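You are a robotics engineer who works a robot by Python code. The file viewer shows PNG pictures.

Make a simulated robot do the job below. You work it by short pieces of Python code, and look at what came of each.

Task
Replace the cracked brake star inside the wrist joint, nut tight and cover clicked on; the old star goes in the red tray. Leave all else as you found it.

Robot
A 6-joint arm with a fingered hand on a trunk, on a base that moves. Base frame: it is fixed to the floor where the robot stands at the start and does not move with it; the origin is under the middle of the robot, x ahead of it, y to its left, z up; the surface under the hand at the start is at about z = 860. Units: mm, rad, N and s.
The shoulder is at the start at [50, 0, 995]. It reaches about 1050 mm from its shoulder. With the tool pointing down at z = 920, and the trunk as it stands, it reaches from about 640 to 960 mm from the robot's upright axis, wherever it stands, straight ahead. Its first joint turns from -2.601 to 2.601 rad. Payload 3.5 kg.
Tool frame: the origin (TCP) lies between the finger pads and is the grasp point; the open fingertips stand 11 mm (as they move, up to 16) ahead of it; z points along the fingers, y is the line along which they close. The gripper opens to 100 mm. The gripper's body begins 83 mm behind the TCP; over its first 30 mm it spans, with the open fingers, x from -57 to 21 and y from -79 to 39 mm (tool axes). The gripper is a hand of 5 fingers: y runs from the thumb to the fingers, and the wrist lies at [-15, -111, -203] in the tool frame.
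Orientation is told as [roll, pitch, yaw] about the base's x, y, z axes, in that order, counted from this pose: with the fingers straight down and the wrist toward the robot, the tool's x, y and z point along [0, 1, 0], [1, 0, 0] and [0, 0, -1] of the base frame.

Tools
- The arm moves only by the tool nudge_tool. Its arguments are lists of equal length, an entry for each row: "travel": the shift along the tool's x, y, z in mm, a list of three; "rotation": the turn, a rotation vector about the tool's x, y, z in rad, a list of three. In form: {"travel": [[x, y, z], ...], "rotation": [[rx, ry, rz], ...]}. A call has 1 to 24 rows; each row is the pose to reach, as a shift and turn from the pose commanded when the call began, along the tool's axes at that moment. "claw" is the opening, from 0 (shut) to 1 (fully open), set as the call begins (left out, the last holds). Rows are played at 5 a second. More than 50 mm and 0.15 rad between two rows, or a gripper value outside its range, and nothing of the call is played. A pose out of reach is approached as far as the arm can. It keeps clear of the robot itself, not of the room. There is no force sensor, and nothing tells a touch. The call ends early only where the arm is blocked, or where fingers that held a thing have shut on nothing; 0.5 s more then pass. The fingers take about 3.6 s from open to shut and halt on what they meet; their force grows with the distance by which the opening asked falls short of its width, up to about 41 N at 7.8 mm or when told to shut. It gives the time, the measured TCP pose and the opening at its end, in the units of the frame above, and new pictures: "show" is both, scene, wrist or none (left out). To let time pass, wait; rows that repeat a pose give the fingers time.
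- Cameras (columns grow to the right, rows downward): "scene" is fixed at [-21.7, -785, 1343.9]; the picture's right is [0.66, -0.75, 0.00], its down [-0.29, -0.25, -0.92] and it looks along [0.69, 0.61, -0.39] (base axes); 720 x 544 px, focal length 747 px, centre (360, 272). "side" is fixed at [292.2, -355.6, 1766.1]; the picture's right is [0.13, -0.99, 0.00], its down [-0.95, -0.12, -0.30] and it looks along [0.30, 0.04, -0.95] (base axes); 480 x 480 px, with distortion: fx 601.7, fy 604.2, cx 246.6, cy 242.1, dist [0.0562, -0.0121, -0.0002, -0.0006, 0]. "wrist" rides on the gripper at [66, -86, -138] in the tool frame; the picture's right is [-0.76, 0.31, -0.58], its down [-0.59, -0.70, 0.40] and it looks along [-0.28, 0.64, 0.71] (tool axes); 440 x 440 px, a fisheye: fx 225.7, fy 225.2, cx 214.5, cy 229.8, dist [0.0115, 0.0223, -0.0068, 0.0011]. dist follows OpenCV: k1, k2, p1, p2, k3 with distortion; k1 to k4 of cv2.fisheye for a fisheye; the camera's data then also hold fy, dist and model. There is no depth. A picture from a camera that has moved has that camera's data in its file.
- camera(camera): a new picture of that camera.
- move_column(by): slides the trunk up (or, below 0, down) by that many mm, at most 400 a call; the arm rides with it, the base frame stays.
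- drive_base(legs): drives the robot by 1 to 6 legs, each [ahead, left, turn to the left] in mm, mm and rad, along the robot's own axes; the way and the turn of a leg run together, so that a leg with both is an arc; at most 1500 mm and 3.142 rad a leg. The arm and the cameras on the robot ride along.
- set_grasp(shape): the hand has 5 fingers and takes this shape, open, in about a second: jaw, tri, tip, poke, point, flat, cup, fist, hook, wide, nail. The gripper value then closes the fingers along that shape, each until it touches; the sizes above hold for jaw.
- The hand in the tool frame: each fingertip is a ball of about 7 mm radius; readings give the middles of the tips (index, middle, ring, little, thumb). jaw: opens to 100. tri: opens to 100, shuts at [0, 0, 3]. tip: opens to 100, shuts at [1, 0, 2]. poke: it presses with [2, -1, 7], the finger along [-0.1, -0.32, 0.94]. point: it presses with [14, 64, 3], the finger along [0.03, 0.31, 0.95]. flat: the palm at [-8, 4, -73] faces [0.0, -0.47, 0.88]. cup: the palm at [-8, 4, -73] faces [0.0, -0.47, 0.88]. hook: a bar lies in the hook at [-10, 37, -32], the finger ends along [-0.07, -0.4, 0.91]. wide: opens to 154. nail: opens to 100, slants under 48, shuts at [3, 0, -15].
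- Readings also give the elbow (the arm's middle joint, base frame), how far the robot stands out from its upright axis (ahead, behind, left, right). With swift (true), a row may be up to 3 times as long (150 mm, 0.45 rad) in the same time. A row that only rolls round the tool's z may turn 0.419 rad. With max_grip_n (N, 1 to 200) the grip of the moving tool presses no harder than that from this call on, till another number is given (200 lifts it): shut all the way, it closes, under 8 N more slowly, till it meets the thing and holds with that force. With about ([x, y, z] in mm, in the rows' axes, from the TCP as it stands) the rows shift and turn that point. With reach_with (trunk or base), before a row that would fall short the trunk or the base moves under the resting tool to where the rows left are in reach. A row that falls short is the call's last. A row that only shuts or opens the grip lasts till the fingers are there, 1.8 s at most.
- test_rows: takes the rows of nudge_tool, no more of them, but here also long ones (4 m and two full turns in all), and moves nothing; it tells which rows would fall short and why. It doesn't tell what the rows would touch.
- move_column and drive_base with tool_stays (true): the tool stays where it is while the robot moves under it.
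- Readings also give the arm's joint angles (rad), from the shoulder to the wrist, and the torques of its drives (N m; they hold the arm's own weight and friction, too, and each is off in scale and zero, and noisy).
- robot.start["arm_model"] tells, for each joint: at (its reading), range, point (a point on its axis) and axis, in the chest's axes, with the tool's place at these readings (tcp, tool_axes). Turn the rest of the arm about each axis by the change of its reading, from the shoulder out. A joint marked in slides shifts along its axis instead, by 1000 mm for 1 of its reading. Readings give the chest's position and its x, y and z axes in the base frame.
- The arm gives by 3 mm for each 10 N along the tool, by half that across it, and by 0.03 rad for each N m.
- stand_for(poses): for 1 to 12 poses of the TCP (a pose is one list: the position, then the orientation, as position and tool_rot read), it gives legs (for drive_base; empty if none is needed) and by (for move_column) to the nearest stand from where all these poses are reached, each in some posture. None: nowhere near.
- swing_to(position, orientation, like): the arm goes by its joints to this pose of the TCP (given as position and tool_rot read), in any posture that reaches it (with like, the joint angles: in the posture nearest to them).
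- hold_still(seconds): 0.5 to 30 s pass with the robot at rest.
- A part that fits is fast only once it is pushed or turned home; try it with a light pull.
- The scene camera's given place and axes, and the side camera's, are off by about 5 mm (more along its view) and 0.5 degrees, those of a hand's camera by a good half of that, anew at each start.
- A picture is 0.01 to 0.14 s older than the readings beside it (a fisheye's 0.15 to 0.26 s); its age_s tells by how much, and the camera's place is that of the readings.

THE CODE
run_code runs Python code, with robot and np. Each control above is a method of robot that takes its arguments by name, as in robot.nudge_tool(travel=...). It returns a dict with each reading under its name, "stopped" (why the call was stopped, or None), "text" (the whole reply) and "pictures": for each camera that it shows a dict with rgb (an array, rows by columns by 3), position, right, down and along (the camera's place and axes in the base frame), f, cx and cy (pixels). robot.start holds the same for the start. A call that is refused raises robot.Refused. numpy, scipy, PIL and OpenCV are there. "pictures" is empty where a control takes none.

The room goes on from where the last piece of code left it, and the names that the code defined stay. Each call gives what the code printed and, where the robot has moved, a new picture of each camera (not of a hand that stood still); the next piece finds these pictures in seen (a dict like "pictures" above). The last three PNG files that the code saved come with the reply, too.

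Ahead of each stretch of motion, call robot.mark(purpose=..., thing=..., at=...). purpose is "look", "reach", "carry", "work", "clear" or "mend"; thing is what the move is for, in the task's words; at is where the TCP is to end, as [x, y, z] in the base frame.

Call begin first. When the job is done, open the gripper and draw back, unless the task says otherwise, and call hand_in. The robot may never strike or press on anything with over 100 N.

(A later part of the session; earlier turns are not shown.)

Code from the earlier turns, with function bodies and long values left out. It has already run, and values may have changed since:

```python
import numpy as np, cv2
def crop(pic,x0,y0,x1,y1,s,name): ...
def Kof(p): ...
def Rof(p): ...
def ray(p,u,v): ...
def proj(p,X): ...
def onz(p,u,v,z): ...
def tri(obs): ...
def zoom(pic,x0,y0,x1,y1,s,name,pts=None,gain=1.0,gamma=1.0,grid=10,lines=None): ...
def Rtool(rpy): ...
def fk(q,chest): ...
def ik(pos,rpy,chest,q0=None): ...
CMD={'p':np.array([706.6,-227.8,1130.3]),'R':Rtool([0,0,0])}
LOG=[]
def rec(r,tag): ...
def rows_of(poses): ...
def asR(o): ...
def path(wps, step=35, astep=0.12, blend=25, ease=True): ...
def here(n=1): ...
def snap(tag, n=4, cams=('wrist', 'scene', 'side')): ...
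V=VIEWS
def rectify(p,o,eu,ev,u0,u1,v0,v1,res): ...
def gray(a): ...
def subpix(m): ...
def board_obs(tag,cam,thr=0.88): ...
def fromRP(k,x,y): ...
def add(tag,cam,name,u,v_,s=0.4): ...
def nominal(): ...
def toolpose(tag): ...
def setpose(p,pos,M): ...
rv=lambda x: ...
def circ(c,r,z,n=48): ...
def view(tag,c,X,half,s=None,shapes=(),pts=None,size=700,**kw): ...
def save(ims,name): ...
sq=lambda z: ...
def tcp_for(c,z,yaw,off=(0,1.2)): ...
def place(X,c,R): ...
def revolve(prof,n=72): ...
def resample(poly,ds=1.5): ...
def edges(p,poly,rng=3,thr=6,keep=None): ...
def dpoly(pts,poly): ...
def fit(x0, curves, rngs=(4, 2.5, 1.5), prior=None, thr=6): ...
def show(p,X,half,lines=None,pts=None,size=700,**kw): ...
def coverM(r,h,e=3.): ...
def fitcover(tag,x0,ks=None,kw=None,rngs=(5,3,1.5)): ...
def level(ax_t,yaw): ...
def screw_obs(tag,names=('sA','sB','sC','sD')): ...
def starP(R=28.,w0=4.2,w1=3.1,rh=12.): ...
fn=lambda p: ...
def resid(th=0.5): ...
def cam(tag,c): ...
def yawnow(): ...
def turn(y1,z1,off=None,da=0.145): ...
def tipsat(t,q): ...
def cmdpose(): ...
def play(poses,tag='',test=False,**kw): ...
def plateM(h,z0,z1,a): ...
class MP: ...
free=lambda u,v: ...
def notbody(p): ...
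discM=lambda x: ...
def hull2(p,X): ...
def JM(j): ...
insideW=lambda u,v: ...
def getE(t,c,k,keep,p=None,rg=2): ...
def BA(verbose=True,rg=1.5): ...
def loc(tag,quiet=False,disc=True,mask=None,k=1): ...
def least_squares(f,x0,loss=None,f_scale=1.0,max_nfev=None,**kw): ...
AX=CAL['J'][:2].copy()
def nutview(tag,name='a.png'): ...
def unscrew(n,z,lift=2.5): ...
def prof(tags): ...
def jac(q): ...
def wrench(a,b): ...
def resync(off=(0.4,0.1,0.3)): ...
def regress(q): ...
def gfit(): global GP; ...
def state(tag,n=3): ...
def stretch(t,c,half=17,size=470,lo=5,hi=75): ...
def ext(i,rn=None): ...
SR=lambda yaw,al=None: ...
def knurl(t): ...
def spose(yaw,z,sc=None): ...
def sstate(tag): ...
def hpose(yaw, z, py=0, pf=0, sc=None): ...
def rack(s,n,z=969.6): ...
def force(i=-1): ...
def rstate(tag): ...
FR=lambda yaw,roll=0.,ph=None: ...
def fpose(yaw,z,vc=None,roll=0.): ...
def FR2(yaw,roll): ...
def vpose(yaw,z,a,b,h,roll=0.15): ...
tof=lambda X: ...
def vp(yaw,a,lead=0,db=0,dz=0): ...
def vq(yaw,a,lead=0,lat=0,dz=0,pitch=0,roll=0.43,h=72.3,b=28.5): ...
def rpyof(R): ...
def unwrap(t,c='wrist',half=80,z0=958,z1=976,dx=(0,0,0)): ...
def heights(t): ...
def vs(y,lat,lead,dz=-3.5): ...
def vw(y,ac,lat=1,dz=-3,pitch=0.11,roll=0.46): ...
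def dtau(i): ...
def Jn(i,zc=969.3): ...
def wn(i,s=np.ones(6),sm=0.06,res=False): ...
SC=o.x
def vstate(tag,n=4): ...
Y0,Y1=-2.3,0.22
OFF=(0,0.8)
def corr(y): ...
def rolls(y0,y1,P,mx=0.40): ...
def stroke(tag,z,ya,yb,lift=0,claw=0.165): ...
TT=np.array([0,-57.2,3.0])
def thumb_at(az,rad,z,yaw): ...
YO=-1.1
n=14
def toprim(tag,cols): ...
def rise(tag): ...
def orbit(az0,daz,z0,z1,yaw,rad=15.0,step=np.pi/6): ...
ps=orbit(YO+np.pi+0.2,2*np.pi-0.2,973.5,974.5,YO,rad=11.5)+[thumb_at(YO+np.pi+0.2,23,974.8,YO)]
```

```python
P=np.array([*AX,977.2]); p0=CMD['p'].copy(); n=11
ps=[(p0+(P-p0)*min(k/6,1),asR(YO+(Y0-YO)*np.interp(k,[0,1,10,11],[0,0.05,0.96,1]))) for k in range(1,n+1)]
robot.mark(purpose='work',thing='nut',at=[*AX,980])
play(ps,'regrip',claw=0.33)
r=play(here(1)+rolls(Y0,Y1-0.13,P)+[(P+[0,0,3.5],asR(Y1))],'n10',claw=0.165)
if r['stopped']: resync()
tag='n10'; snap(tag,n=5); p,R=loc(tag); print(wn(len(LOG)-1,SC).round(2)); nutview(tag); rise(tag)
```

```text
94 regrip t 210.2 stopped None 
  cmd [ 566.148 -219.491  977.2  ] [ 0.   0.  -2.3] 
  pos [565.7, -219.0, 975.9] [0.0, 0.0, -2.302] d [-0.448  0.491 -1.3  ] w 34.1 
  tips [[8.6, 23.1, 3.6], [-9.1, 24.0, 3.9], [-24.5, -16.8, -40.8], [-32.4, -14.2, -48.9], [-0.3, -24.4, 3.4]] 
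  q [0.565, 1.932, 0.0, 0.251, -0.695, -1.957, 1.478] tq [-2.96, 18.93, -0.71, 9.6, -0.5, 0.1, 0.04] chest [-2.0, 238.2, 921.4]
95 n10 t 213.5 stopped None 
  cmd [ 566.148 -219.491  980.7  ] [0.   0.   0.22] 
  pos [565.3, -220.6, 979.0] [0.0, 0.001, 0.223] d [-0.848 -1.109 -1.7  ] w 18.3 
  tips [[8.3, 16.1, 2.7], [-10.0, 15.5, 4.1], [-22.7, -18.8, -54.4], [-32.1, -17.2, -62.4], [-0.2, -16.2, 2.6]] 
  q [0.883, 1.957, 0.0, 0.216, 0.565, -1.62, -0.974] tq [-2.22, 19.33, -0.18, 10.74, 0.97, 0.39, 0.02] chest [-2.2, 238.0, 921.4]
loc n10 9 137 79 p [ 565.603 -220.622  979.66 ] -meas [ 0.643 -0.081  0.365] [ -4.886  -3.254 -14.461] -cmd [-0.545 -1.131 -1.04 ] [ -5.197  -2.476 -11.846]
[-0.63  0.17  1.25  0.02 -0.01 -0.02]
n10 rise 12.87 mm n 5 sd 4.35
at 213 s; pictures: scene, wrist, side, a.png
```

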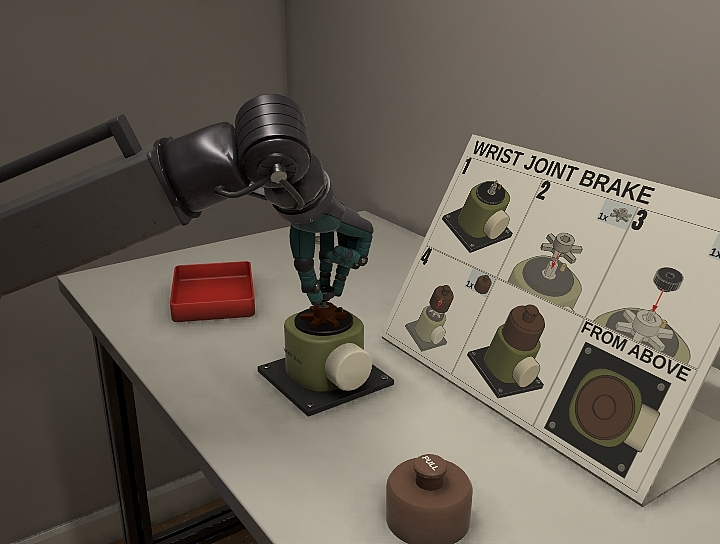

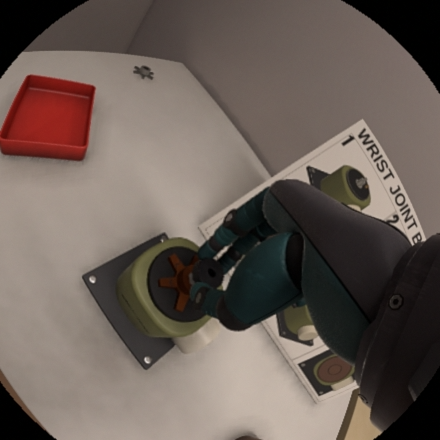

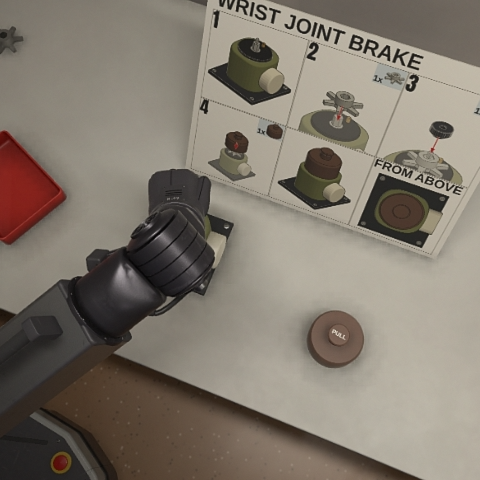

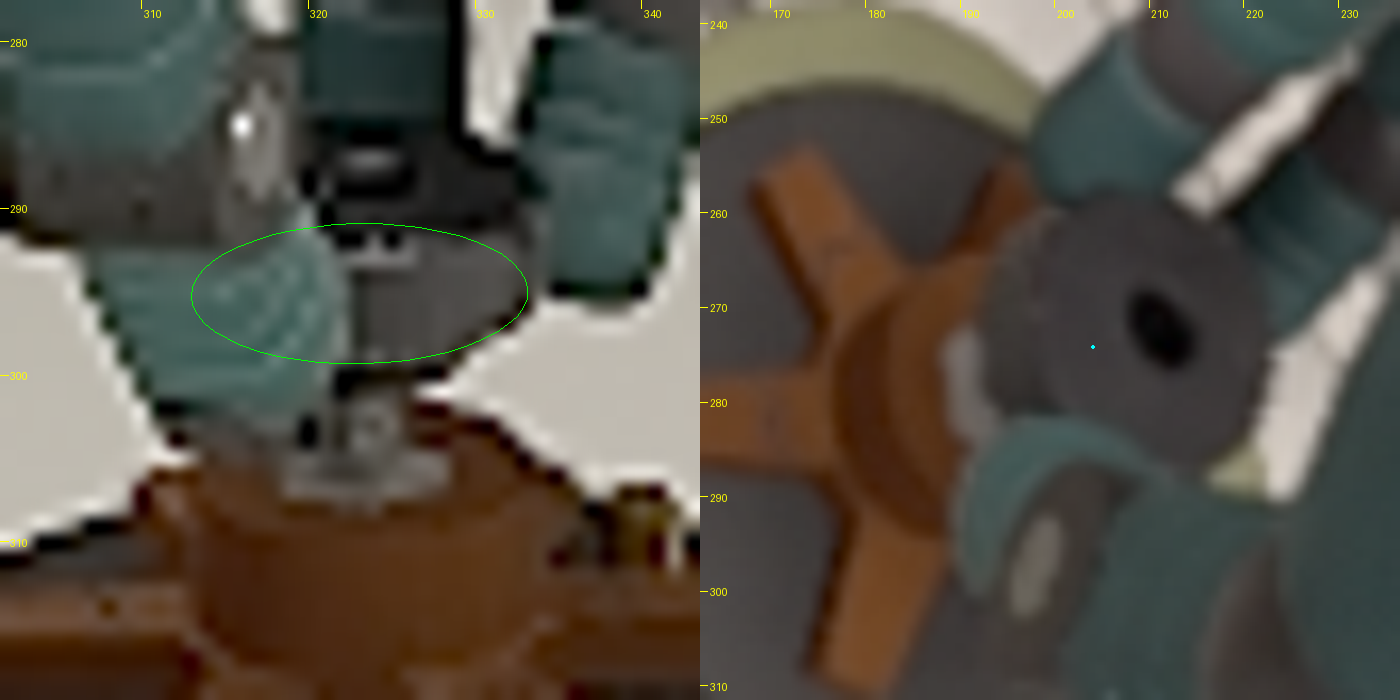

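```python
NP_=np.array([600,-90.]); YN=Y1
robot.mark(purpose='carry',thing='nut',at=[*NP_,872.5])
w=[(np.array([*AX,992.]),YN),(np.array([AX[0]+2,AX[1]+8,1003.]),YN),(np.array([596,-105,985.]),YN),(np.array([*NP_,930.]),YN),(np.array([*NP_,882.]),YN)]
ps=[(CMD['p']+[0,0,3],CMD['R']),(CMD['p']+[0,0,8],CMD['R'])]; c0=dict(CMD); CMD['p']=ps[-1][0]; ps+=path(w,step=24,blend=14); CMD.update(c0)
r=play(ps+[ps[-1]],'nut to table')
snap('nt0',n=5)
save([view('nt0',c,[*NP_,875],32,gamma=0.6,size=600) for c in('scene','wrist')]+[view('nt0','scene',[*AX,955],40,gamma=0.6,size=600)],'a.png')
save([view('nt0',c,[*AX,950],42,gamma=0.6,size=800) for c in('side','wrist')],'b.png')
```

```text
96 nut to table t 216.7 stopped None 
  cmd [600. -90. 882.] [0.   0.   0.22] 
  pos [599.6, -91.8, 880.7] [0.002, 0.001, 0.221] d [-0.4 -1.8 -1.3] w 18.4 
  tips [[10.1, 15.4, 3.1], [-8.8, 15.3, 3.4], [-22.7, -18.8, -54.4], [-32.1, -17.2, -62.4], [0.9, -16.5, 2.9]] 
  q [0.696, 1.845, 0.0, 0.12, 0.501, -1.433, -0.874] tq [-2.4, 17.64, -0.93, 7.65, 0.83, 0.53, 0.01] chest [-2.1, 238.2, 921.4]
at 217 s; pictures: scene, wrist, side, a.png, b.png
```

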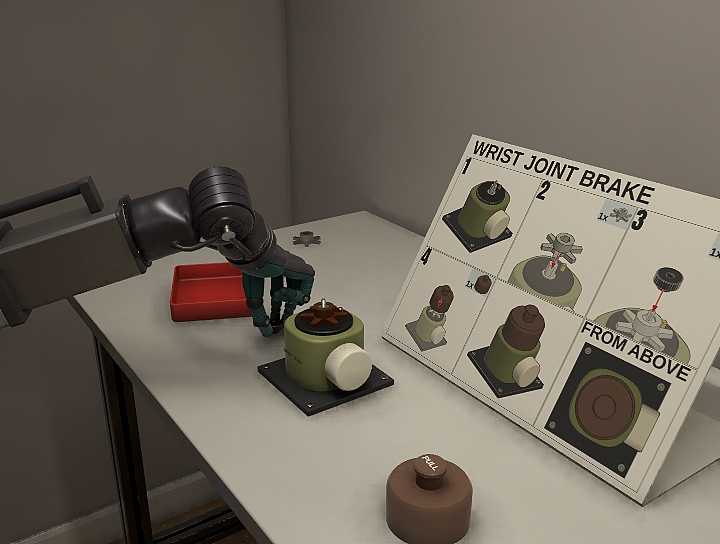

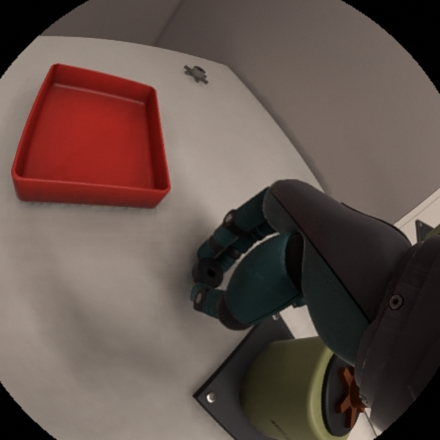

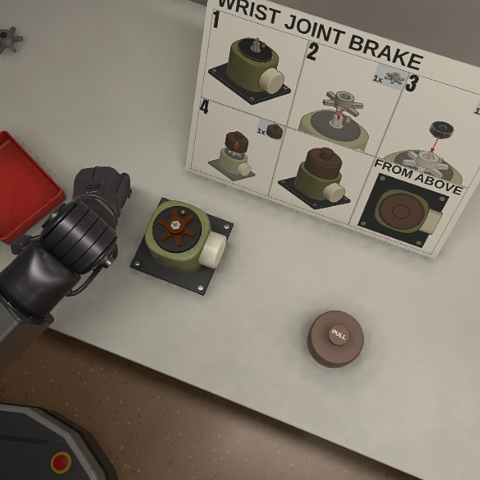

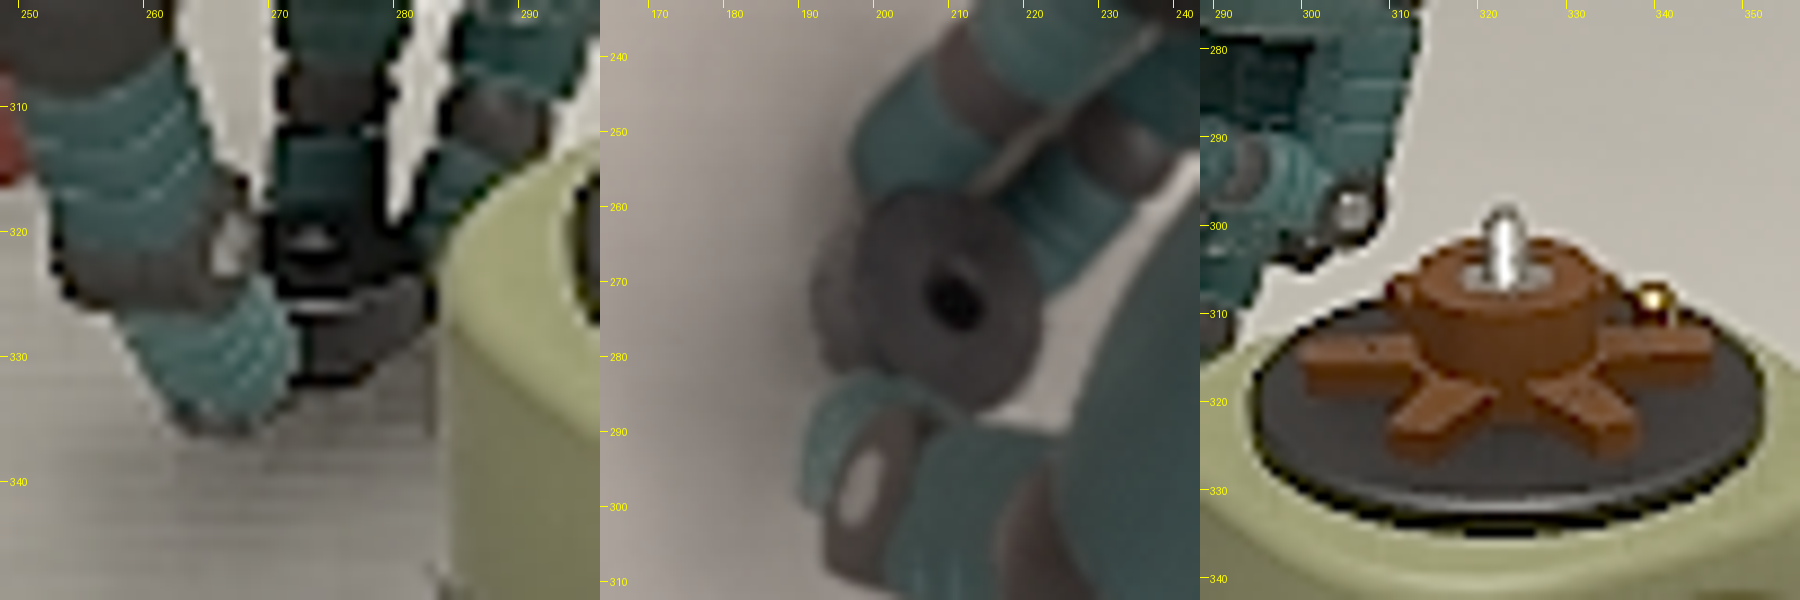

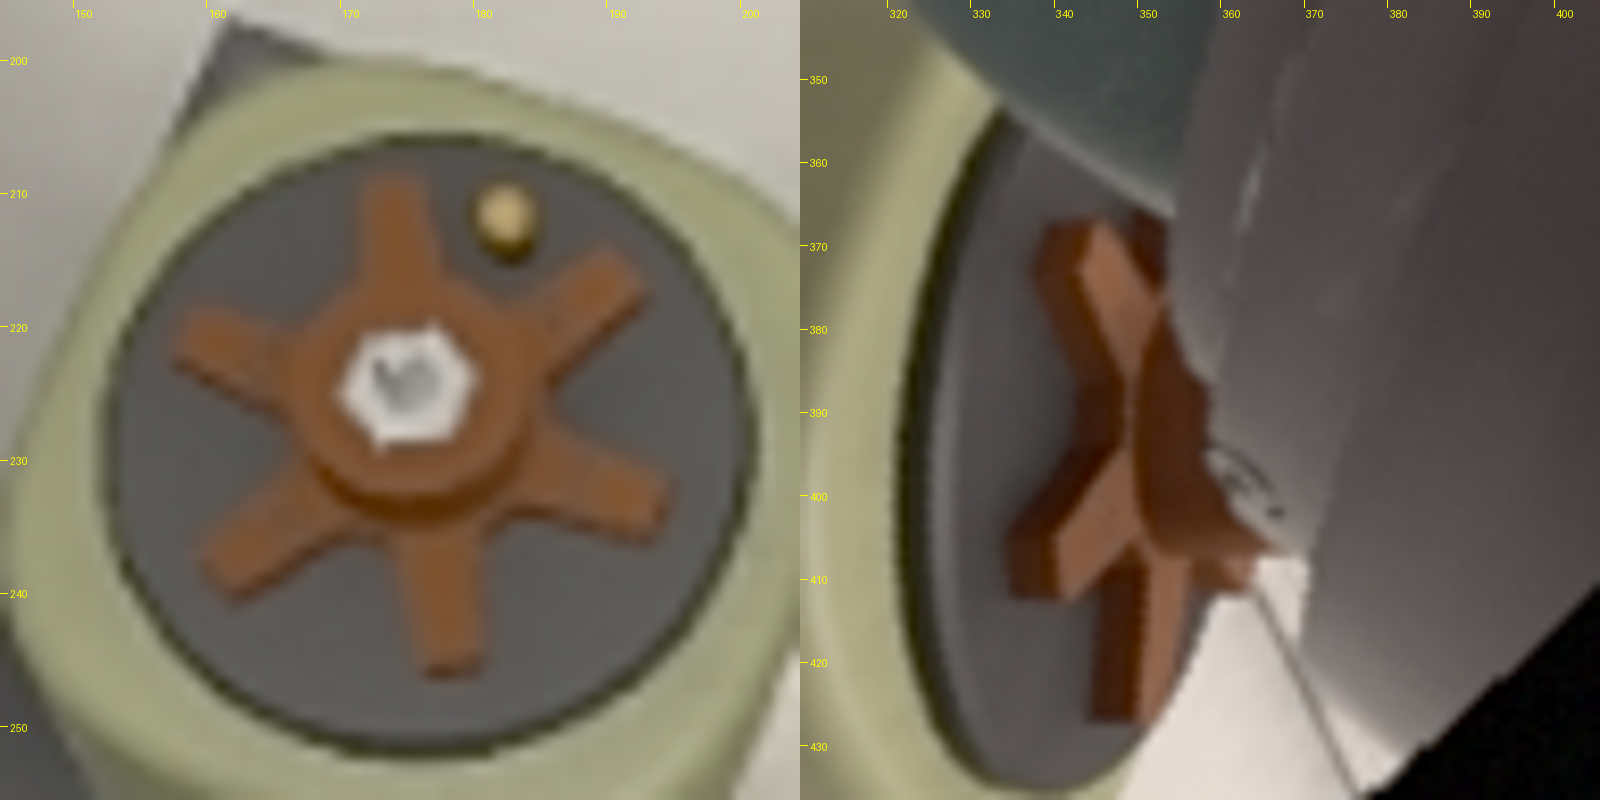

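```python
t='nt0'; p,R=toolpose(t); X,e=tri([(cam(t,'scene'),273.7,321.3),(cam(t,'wrist'),210.8,272.6)]); print(X,e,R.T@(X-p),p)
```

```text
[599.884 -91.228 883.037] [0.4, 0.4] [-0.186  0.68  -2.435] [599.176 -91.19  880.603]
at 217 s; pictures: none, as the robot has not moved
```

```python
snap('nt1',n=16); t='nt1'; sd,sc,wr=cam(t,'side'),cam(t,'scene'),cam(t,'wrist')
def hexP(af): a=np.arange(7)*np.pi/3+np.pi/6; return np.stack([np.cos(a),np.sin(a),0*a],1)*af/2/np.cos(np.pi/6)
fh=lambda x:proj(sd,place(hexP(x[3]),[x[0],x[1],960],rv([0,0,x[2]])))
xh,E=fit([*AX,np.radians(16),12],[(sd,fh,None)],rngs=(1.6,1.2),thr=15); print('hex',xh,np.degrees(xh[2]))
SP=starP(27.7,4.9,3.1)
fo=lambda x:proj(sd,place(SP,[x[0],x[1],946],rv([0,0,x[2]]))); c0=proj(sd,[[*AX,950]])[0]
xo,E2=fit([*AX,np.radians(16)],[(sd,fo,lambda u,v:np.hypot(u-c0[0],v-c0[1])>12)],rngs=(2,1.4)); print('old',xo,np.degrees(xo[2]))
NS=np.array([896.9,142.8])
save([view(t,'side',[*AX,955],30,shapes=[place(hexP(xh[3]),[xh[0],xh[1],960],rv([0,0,xh[2]])),place(SP,[xo[0],xo[1],946],rv([0,0,xo[2]]))],size=480)]+[view(t,c,[*NS,868],40,gamma=0.8,size=480) for c in('side','scene','wrist')],'a.png')
```

```text
fit [ 565.639 -219.576    0.282   12.24 ] n [20] med 0.09160233893095822
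hex [ 565.639 -219.576    0.282   12.24 ] 16.140366505000326
fit [ 567.061 -219.09     0.279] n [67] med 0.09252688496923088
old [ 567.061 -219.09     0.279] 15.959303315287935
at 217 s; pictures: a.png
```

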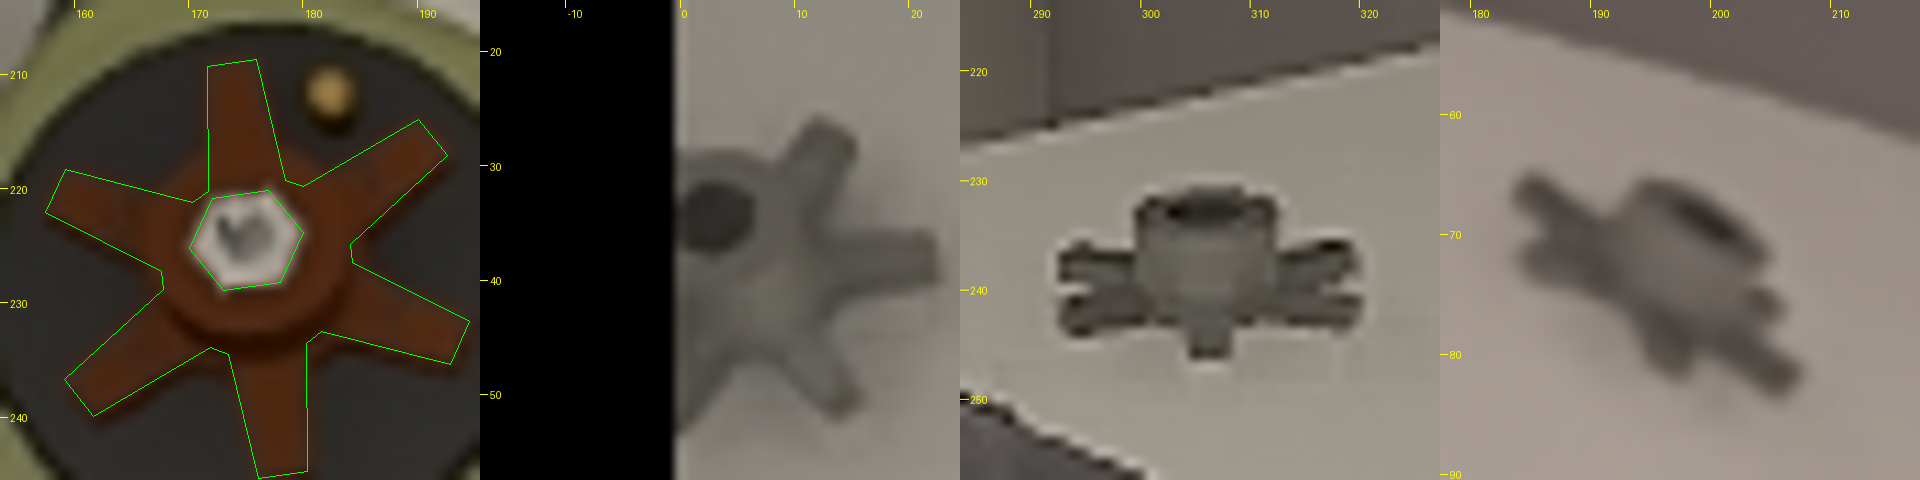

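```python
robot.mark(purpose='carry',thing='nut',at=[*NP_,872.6])
r=play([(np.array([*NP_,z]),asR(YN)) for z in (877.5,874.3,872.6)],'nut down'); print(force().round(1))
YS=np.radians(16.1-60); PS=tcp_for(AX,961.0,YS,OFF)
robot.mark(purpose='clear',thing='nut',at=[*NP_,900])
ps=here(1)+[(np.array([*NP_,z]),asR(YN)) for z in (878,892)]
c0=dict(CMD); CMD['p']=ps[-1][0]; ps+=path([(np.array([598,-97,985.]),YN-0.15),(np.array([570,-205,1012.]),YS+0.05),(PS+[0,0,24],YS)],step=32,astep=0.14,blend=22); CMD.update(c0)
robot.mark(purpose='reach',thing='cracked brake star',at=PS.tolist())
r=play(ps+[ps[-1]],'over old star',claw=0.40)
t='os0'; snap(t,n=5); p,R=loc(t)
save([view(t,'scene',[*NP_,867],30,gamma=0.6,size=600),view(t,'wrist',[*AX,955],45,gamma=0.6,size=600,pts=[[*AX,968.5]]),view(t,'scene',[*AX,965],45,gamma=0.6,size=600)],'a.png')
```

```text
97 nut down t 217.6 stopped None 
  cmd [600.  -90.  872.6] [0.   0.   0.22] 
  pos [597.2, -90.9, 872.1] [0.002, 0.001, 0.221] d [-2.8 -0.9 -0.5] w 18.4 
  tips [[10.1, 15.4, 3.1], [-8.8, 15.3, 3.4], [-22.7, -18.8, -54.4], [-32.1, -17.2, -62.4], [0.9, -16.5, 2.9]] 
  q [0.696, 1.831, 0.0, 0.119, 0.503, -1.422, -0.881] tq [-2.42, 17.29, -0.61, 7.38, 0.85, 0.44, 0.05] chest [-2.2, 238.2, 921.4]
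[-0.1 -0.   0.6  0.   0.1 -0. ]
98 over old star t 221.8 stopped None 
  cmd [ 565.572 -218.937  985.   ] [ 0.     0.    -0.766] 
  pos [563.9, -220.9, 983.9] [0.005, 0.005, -0.767] d [-1.672 -1.963 -1.1  ] w 38.9 
  tips [[9.0, 27.0, 4.0], [-9.3, 26.8, 4.0], [-24.7, -16.0, -40.7], [-33.2, -15.9, -48.6], [0.7, -27.9, 2.8]] 
  q [0.749, 2.002, 0.0, 0.157, -0.01, -1.36, 0.021] tq [-3.0, 17.46, -0.48, 11.3, 0.21, 0.88, -0.01] chest [-2.2, 238.1, 921.4]
loc os0 21 155 76 p [ 566.406 -216.649  988.593] -meas [2.427 3.962 4.357] [-4.089  0.876  9.45 ] -cmd [0.835 2.287 3.593] [1.799 1.108 8.958]
at 222 s; pictures: scene, wrist, side, a.png
```

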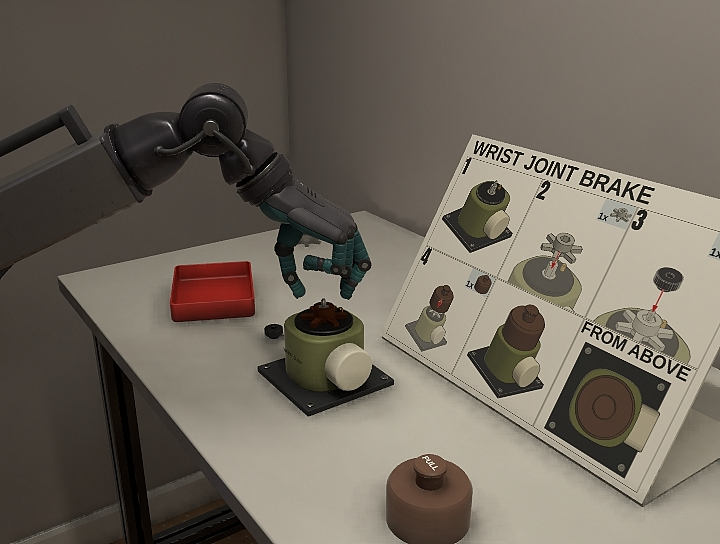

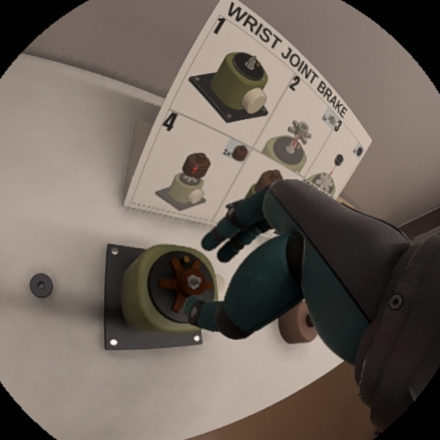

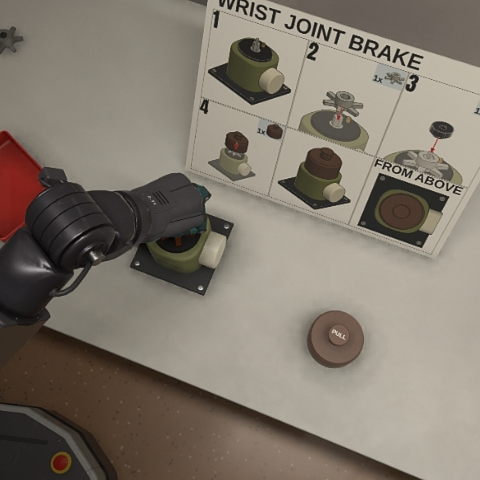

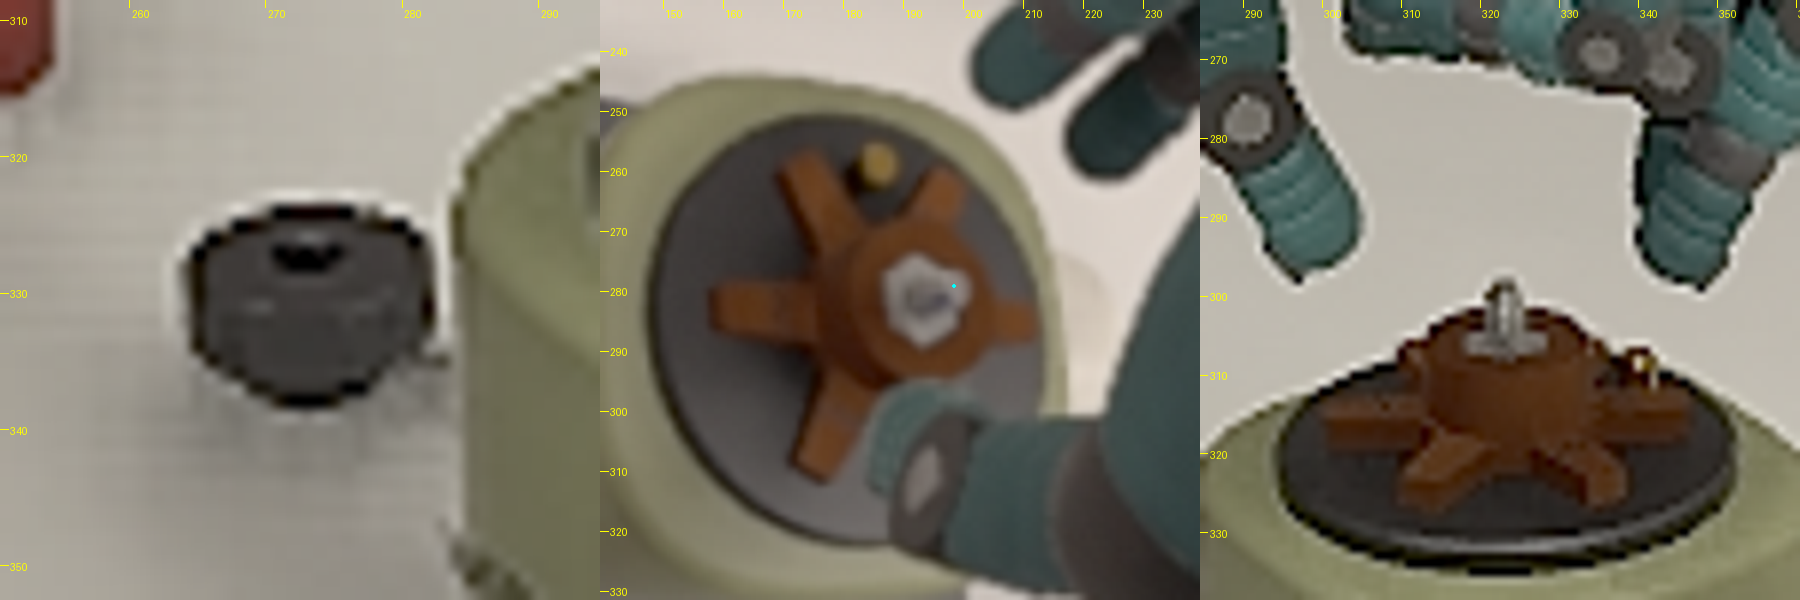

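```python
YS=np.radians(16.1-90); PS=tcp_for(AX,961.2,YS,OFF)+[0.7,0.7,0]
robot.mark(purpose='reach',thing='cracked brake star',at=PS.tolist())
y0=yawnow(); ps=[(PS+[0,0,dz],asR(y0+(YS-y0)*f)) for dz,f in ((22,0.15),(18,0.42),(13,0.69),(8,0.92),(3.5,1),(0.8,1),(0,1))]
r=play(ps,'at old star')
r=play(here(1),'close',claw=0.16)
t='os1'; snap(t,n=5); p,R=loc(t); print(wn(len(LOG)-1,SC).round(2))
save([view(t,'wrist',[*AX,955],45,gamma=0.6,size=700,pts=[[*AX,968.5]]),view(t,'scene',[*AX,960],45,gamma=0.6,size=700)],'a.png')
```

```text
99 at old star t 223.4 stopped None 
  cmd [ 566.626 -218.023  961.2  ] [ 0.    0.   -1.29] 
  pos [566.9, -218.3, 960.9] [0.002, -0.001, -1.289] d [ 0.274 -0.277 -0.3  ] w 38.9 
  tips [[9.0, 27.0, 4.0], [-9.3, 26.8, 4.0], [-24.7, -16.0, -40.7], [-33.2, -15.9, -48.6], [0.7, -27.9, 2.8]] 
  q [0.648, 1.962, 0.0, 0.157, -0.375, -1.429, 0.6] tq [-2.18, 17.46, -0.51, 10.3, -0.16, 0.75, -0.05] chest [-2.1, 238.2, 921.4]
100 close t 224.7 stopped None 
  cmd [ 566.626 -218.023  961.2  ] [ 0.    0.   -1.29] 
  pos [567.4, -217.9, 960.9] [0.002, -0.001, -1.288] d [ 0.774  0.123 -0.3  ] w 15.6 
  tips [[9.4, 13.8, 3.0], [-7.6, 15.6, 3.8], [-24.2, -18.2, -46.6], [-32.0, -17.5, -54.9], [0.7, -16.3, 2.6]] 
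  q [0.648, 1.962, 0.0, 0.157, -0.375, -1.428, 0.6] tq [-1.22, 18.27, -0.44, 10.24, -0.6, 0.56, -0.09] chest [-2.0, 238.3, 921.4]
loc os1 14 148 65 p [ 567.078 -217.531  961.33 ] -meas [-0.49   0.348  0.338] [ 0.7    0.175 -2.919] -cmd [0.452 0.492 0.13 ] [ 0.264 -2.555 -1.477]
[-1.91 -0.69  0.75  0.02 -0.01  0.05]
at 225 s; pictures: scene, wrist, side, a.png
```

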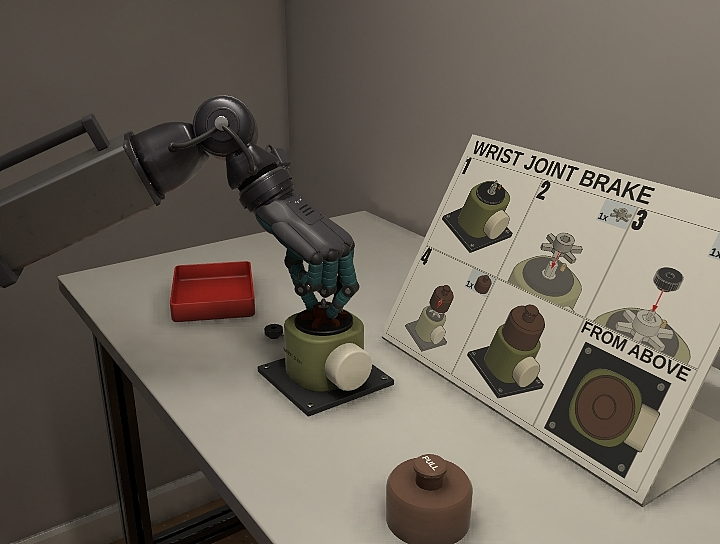

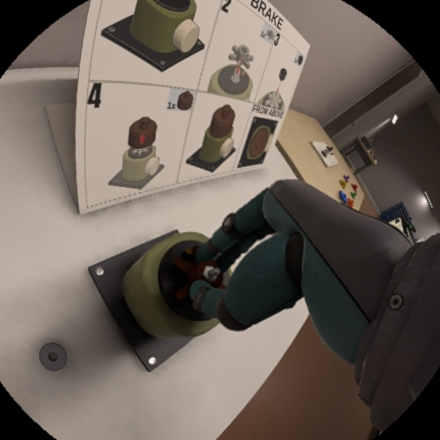

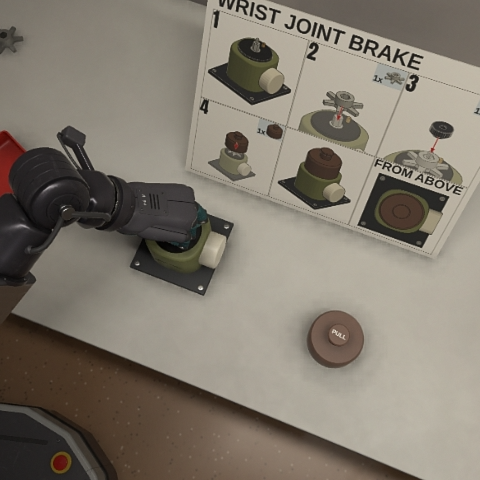

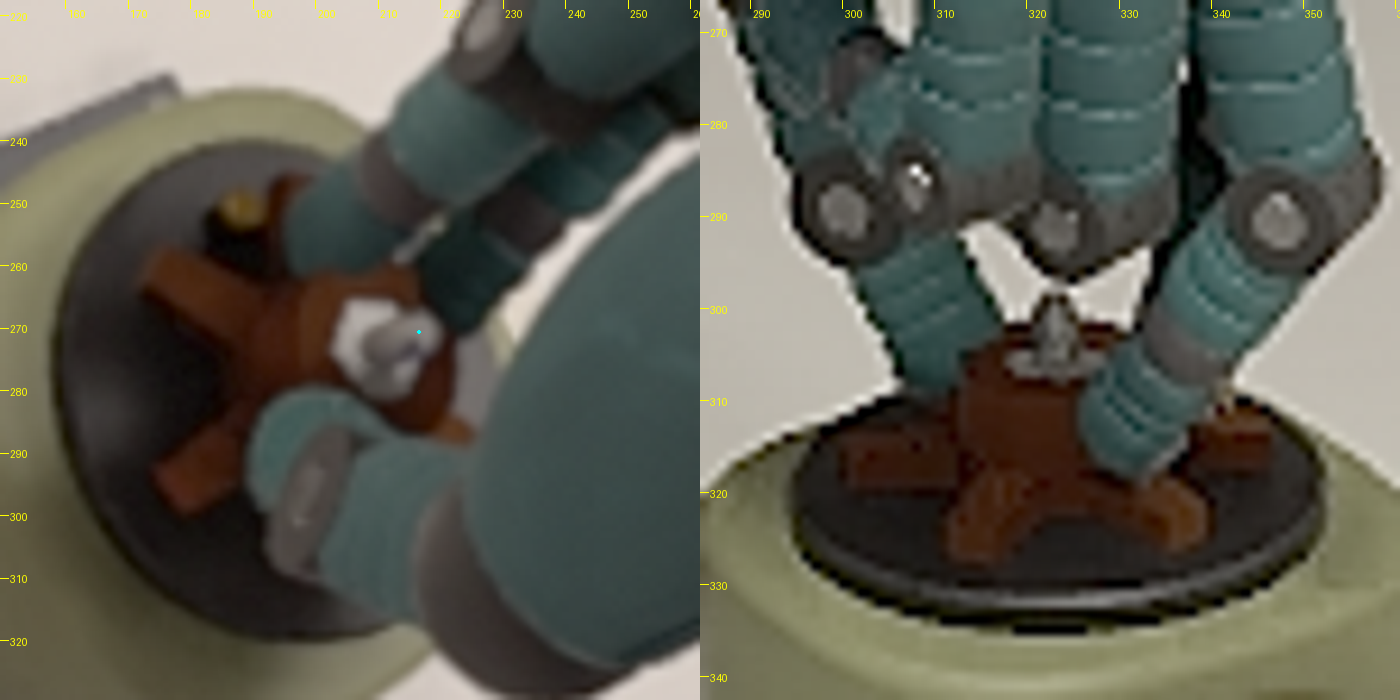

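```python
TR=np.array([627,80.])
robot.mark(purpose='carry',thing='cracked brake star',at=[*TR,882])
P=PS+[0.8,0.3,0]
ps=[(P+[0,0,dz],asR(YS)) for dz in (1.5,5,10,16,23,30,35,37)]
r=play(ps,'lift old star')
t='os2'; snap(t,n=5); print(wn(len(LOG)-1,SC).round(2))
save([view(t,'wrist',[*AX,985],50,gamma=0.6,size=700),view(t,'scene',[*AX,975],50,gamma=0.6,size=700)],'a.png')
sd,sc=cam('nt1','side'),cam('os2','scene')
save([zoom(V['os2']['scene'],160,250,270,330,8,None),zoom(V['v12']['side'],0,120,80,255,6,None)],'b.png')
```

```text
101 lift old star t 226.8 stopped None 
  cmd [ 567.426 -217.723  998.2  ] [ 0.    0.   -1.29] 
  pos [568.0, -217.3, 998.2] [0.002, -0.001, -1.288] d [0.574 0.423 0.   ] w 17.1 
  tips [[9.5, 12.5, 3.8], [-9.5, 15.3, 4.6], [-22.6, -18.6, -52.9], [-32.6, -16.4, -60.5], [-1.6, -17.5, 1.7]] 
  q [0.646, 2.012, 0.0, 0.173, -0.374, -1.477, 0.583] tq [-3.12, 18.35, -0.86, 12.05, -0.29, 0.74, 0.08] chest [-2.1, 238.2, 921.4]
[-0.04  1.    1.96 -0.05  0.04 -0.14]
at 227 s; pictures: scene, wrist, side, a.png, b.png
```

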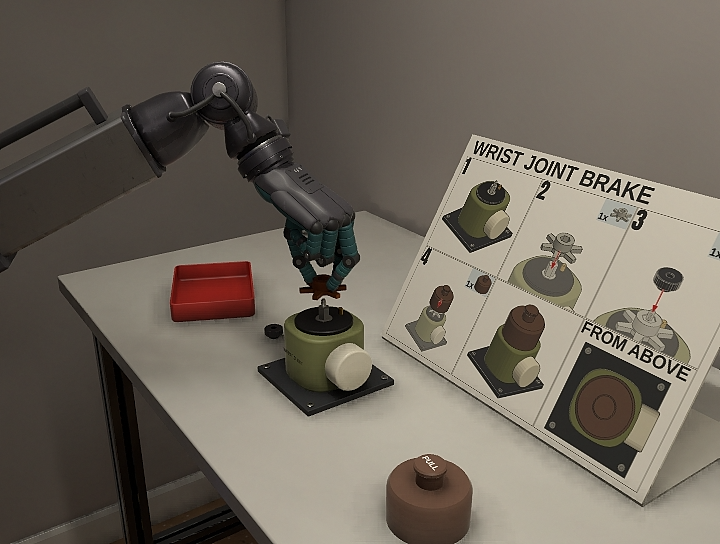

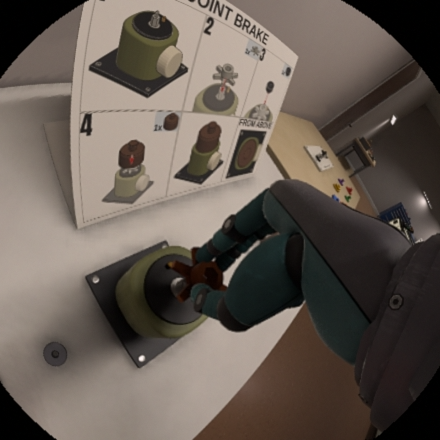

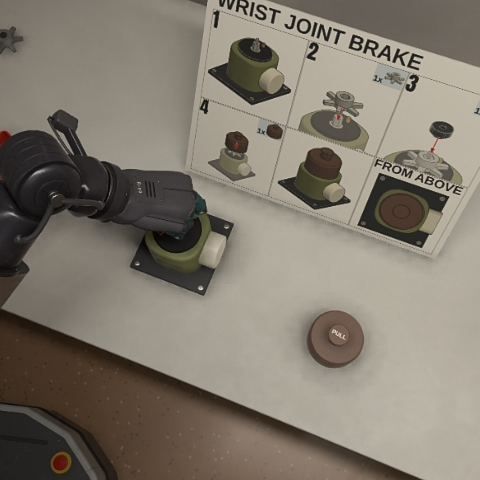

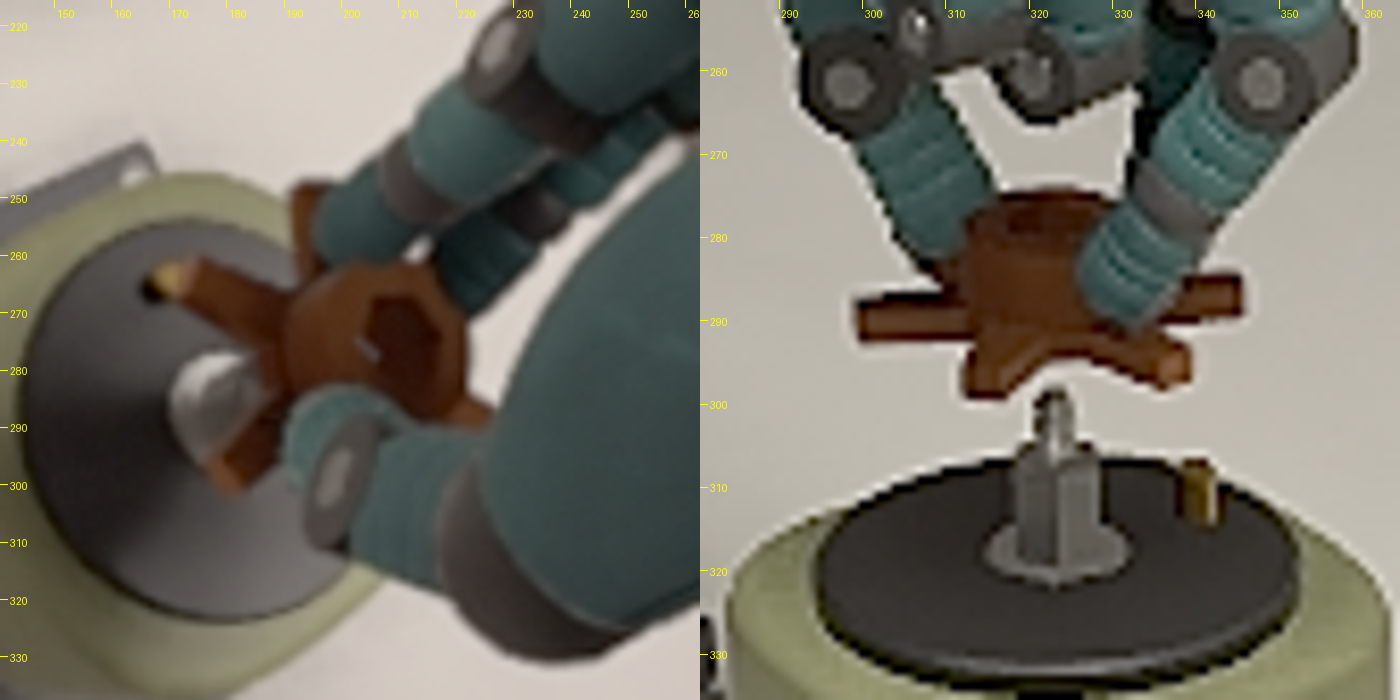

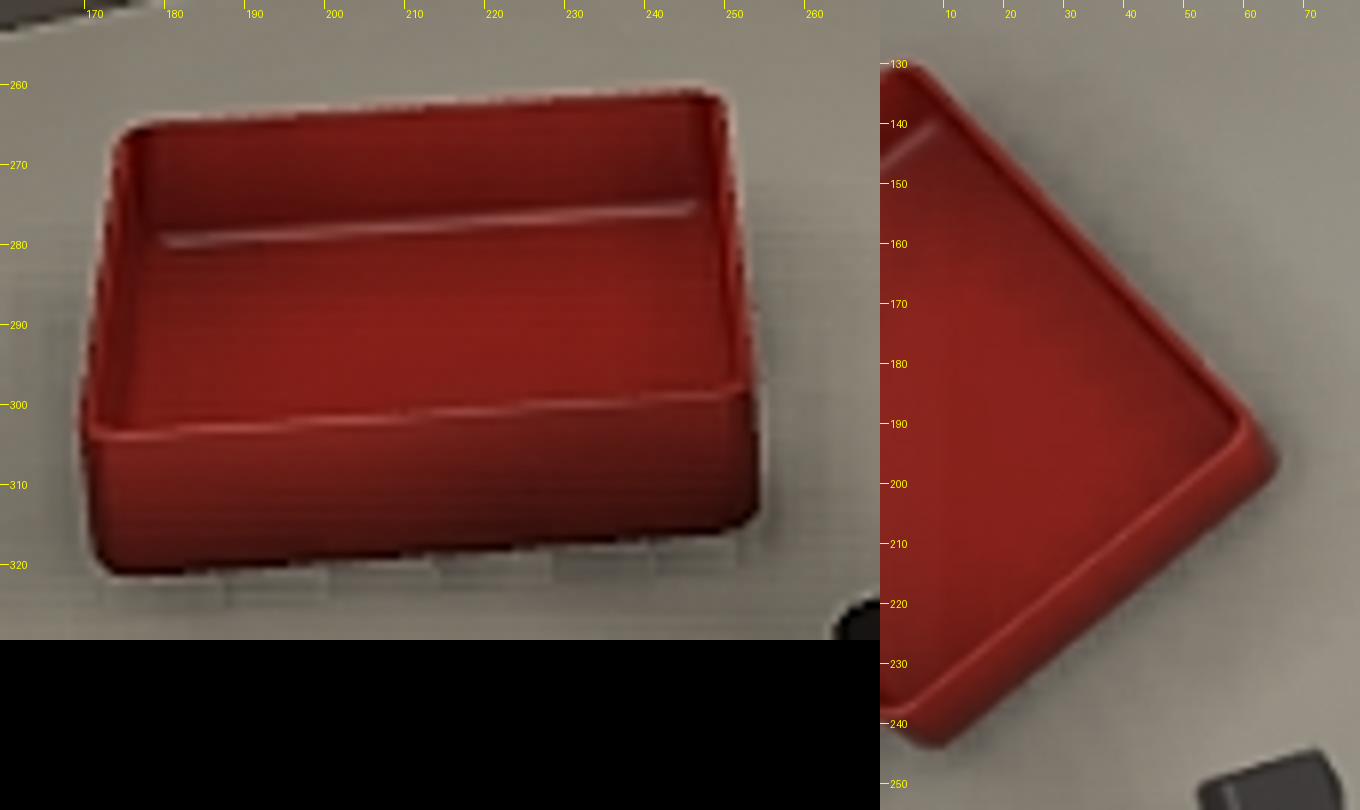

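```python
sc=cam('os2','scene'); sd=cam('v12','side')
X,e=tri([(sc,253,298.3),(sd,60.5,190.5)]); print(X,e)
C=np.array([onz(sc,u,v,X[2]) for u,v in((174,265),(250,260.5),(253.5,298.5),(170,304))]); print(C,C.mean(0)); TR=C.mean(0)[:2]
YT=-0.4
w=[(np.array([585,-140,1000.]),-1.05),(np.array([TR[0]-4,TR[1]-18,955.]),YT),(np.array([*TR,915.]),YT),(np.array([*TR,891.]),YT)]
ps=path(w,step=28,astep=0.12,blend=22)+[(np.array([*TR,z]),asR(YT)) for z in (887,884.3)]
r=play(ps,'old star to tray'); print(force().round(1))
t='os3'; snap(t,n=5)
save([view(t,'wrist',[*TR,870],55,gamma=0.6,size=700),view(t,'scene',[*TR,875],50,gamma=0.6,size=700)],'a.png')
```

```text
[623.257 -21.734 888.52 ] [0.8, 0.8]
[[624.074 167.992 888.52 ]
 [717.9    92.155 888.52 ]
 [623.932 -23.197 888.52 ]
 [532.621  51.137 888.52 ]] [624.632  72.022 888.52 ]
102 old star to tray t 230.5 stopped None 
  cmd [624.632  72.022 884.3  ] [ 0.   0.  -0.4] 
  pos [625.7, 73.2, 884.7] [0.003, -0.004, -0.402] d [1.068 1.178 0.4  ] w 17.5 
  tips [[9.2, 13.1, 3.2], [-9.5, 15.3, 4.6], [-23.3, -19.9, -51.7], [-32.1, -16.9, -59.0], [-0.3, -16.5, 2.1]] 
  q [0.29, 1.899, 0.0, 0.035, -0.072, -1.255, 0.12] tq [-2.93, 15.18, -0.79, 9.28, 0.14, 0.92, -0.01] chest [-2.0, 238.7, 921.4]
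[ 0.4  0.7  0.5 -0.2  0.1 -0.1]
at 231 s; pictures: scene, wrist, side, a.png
```

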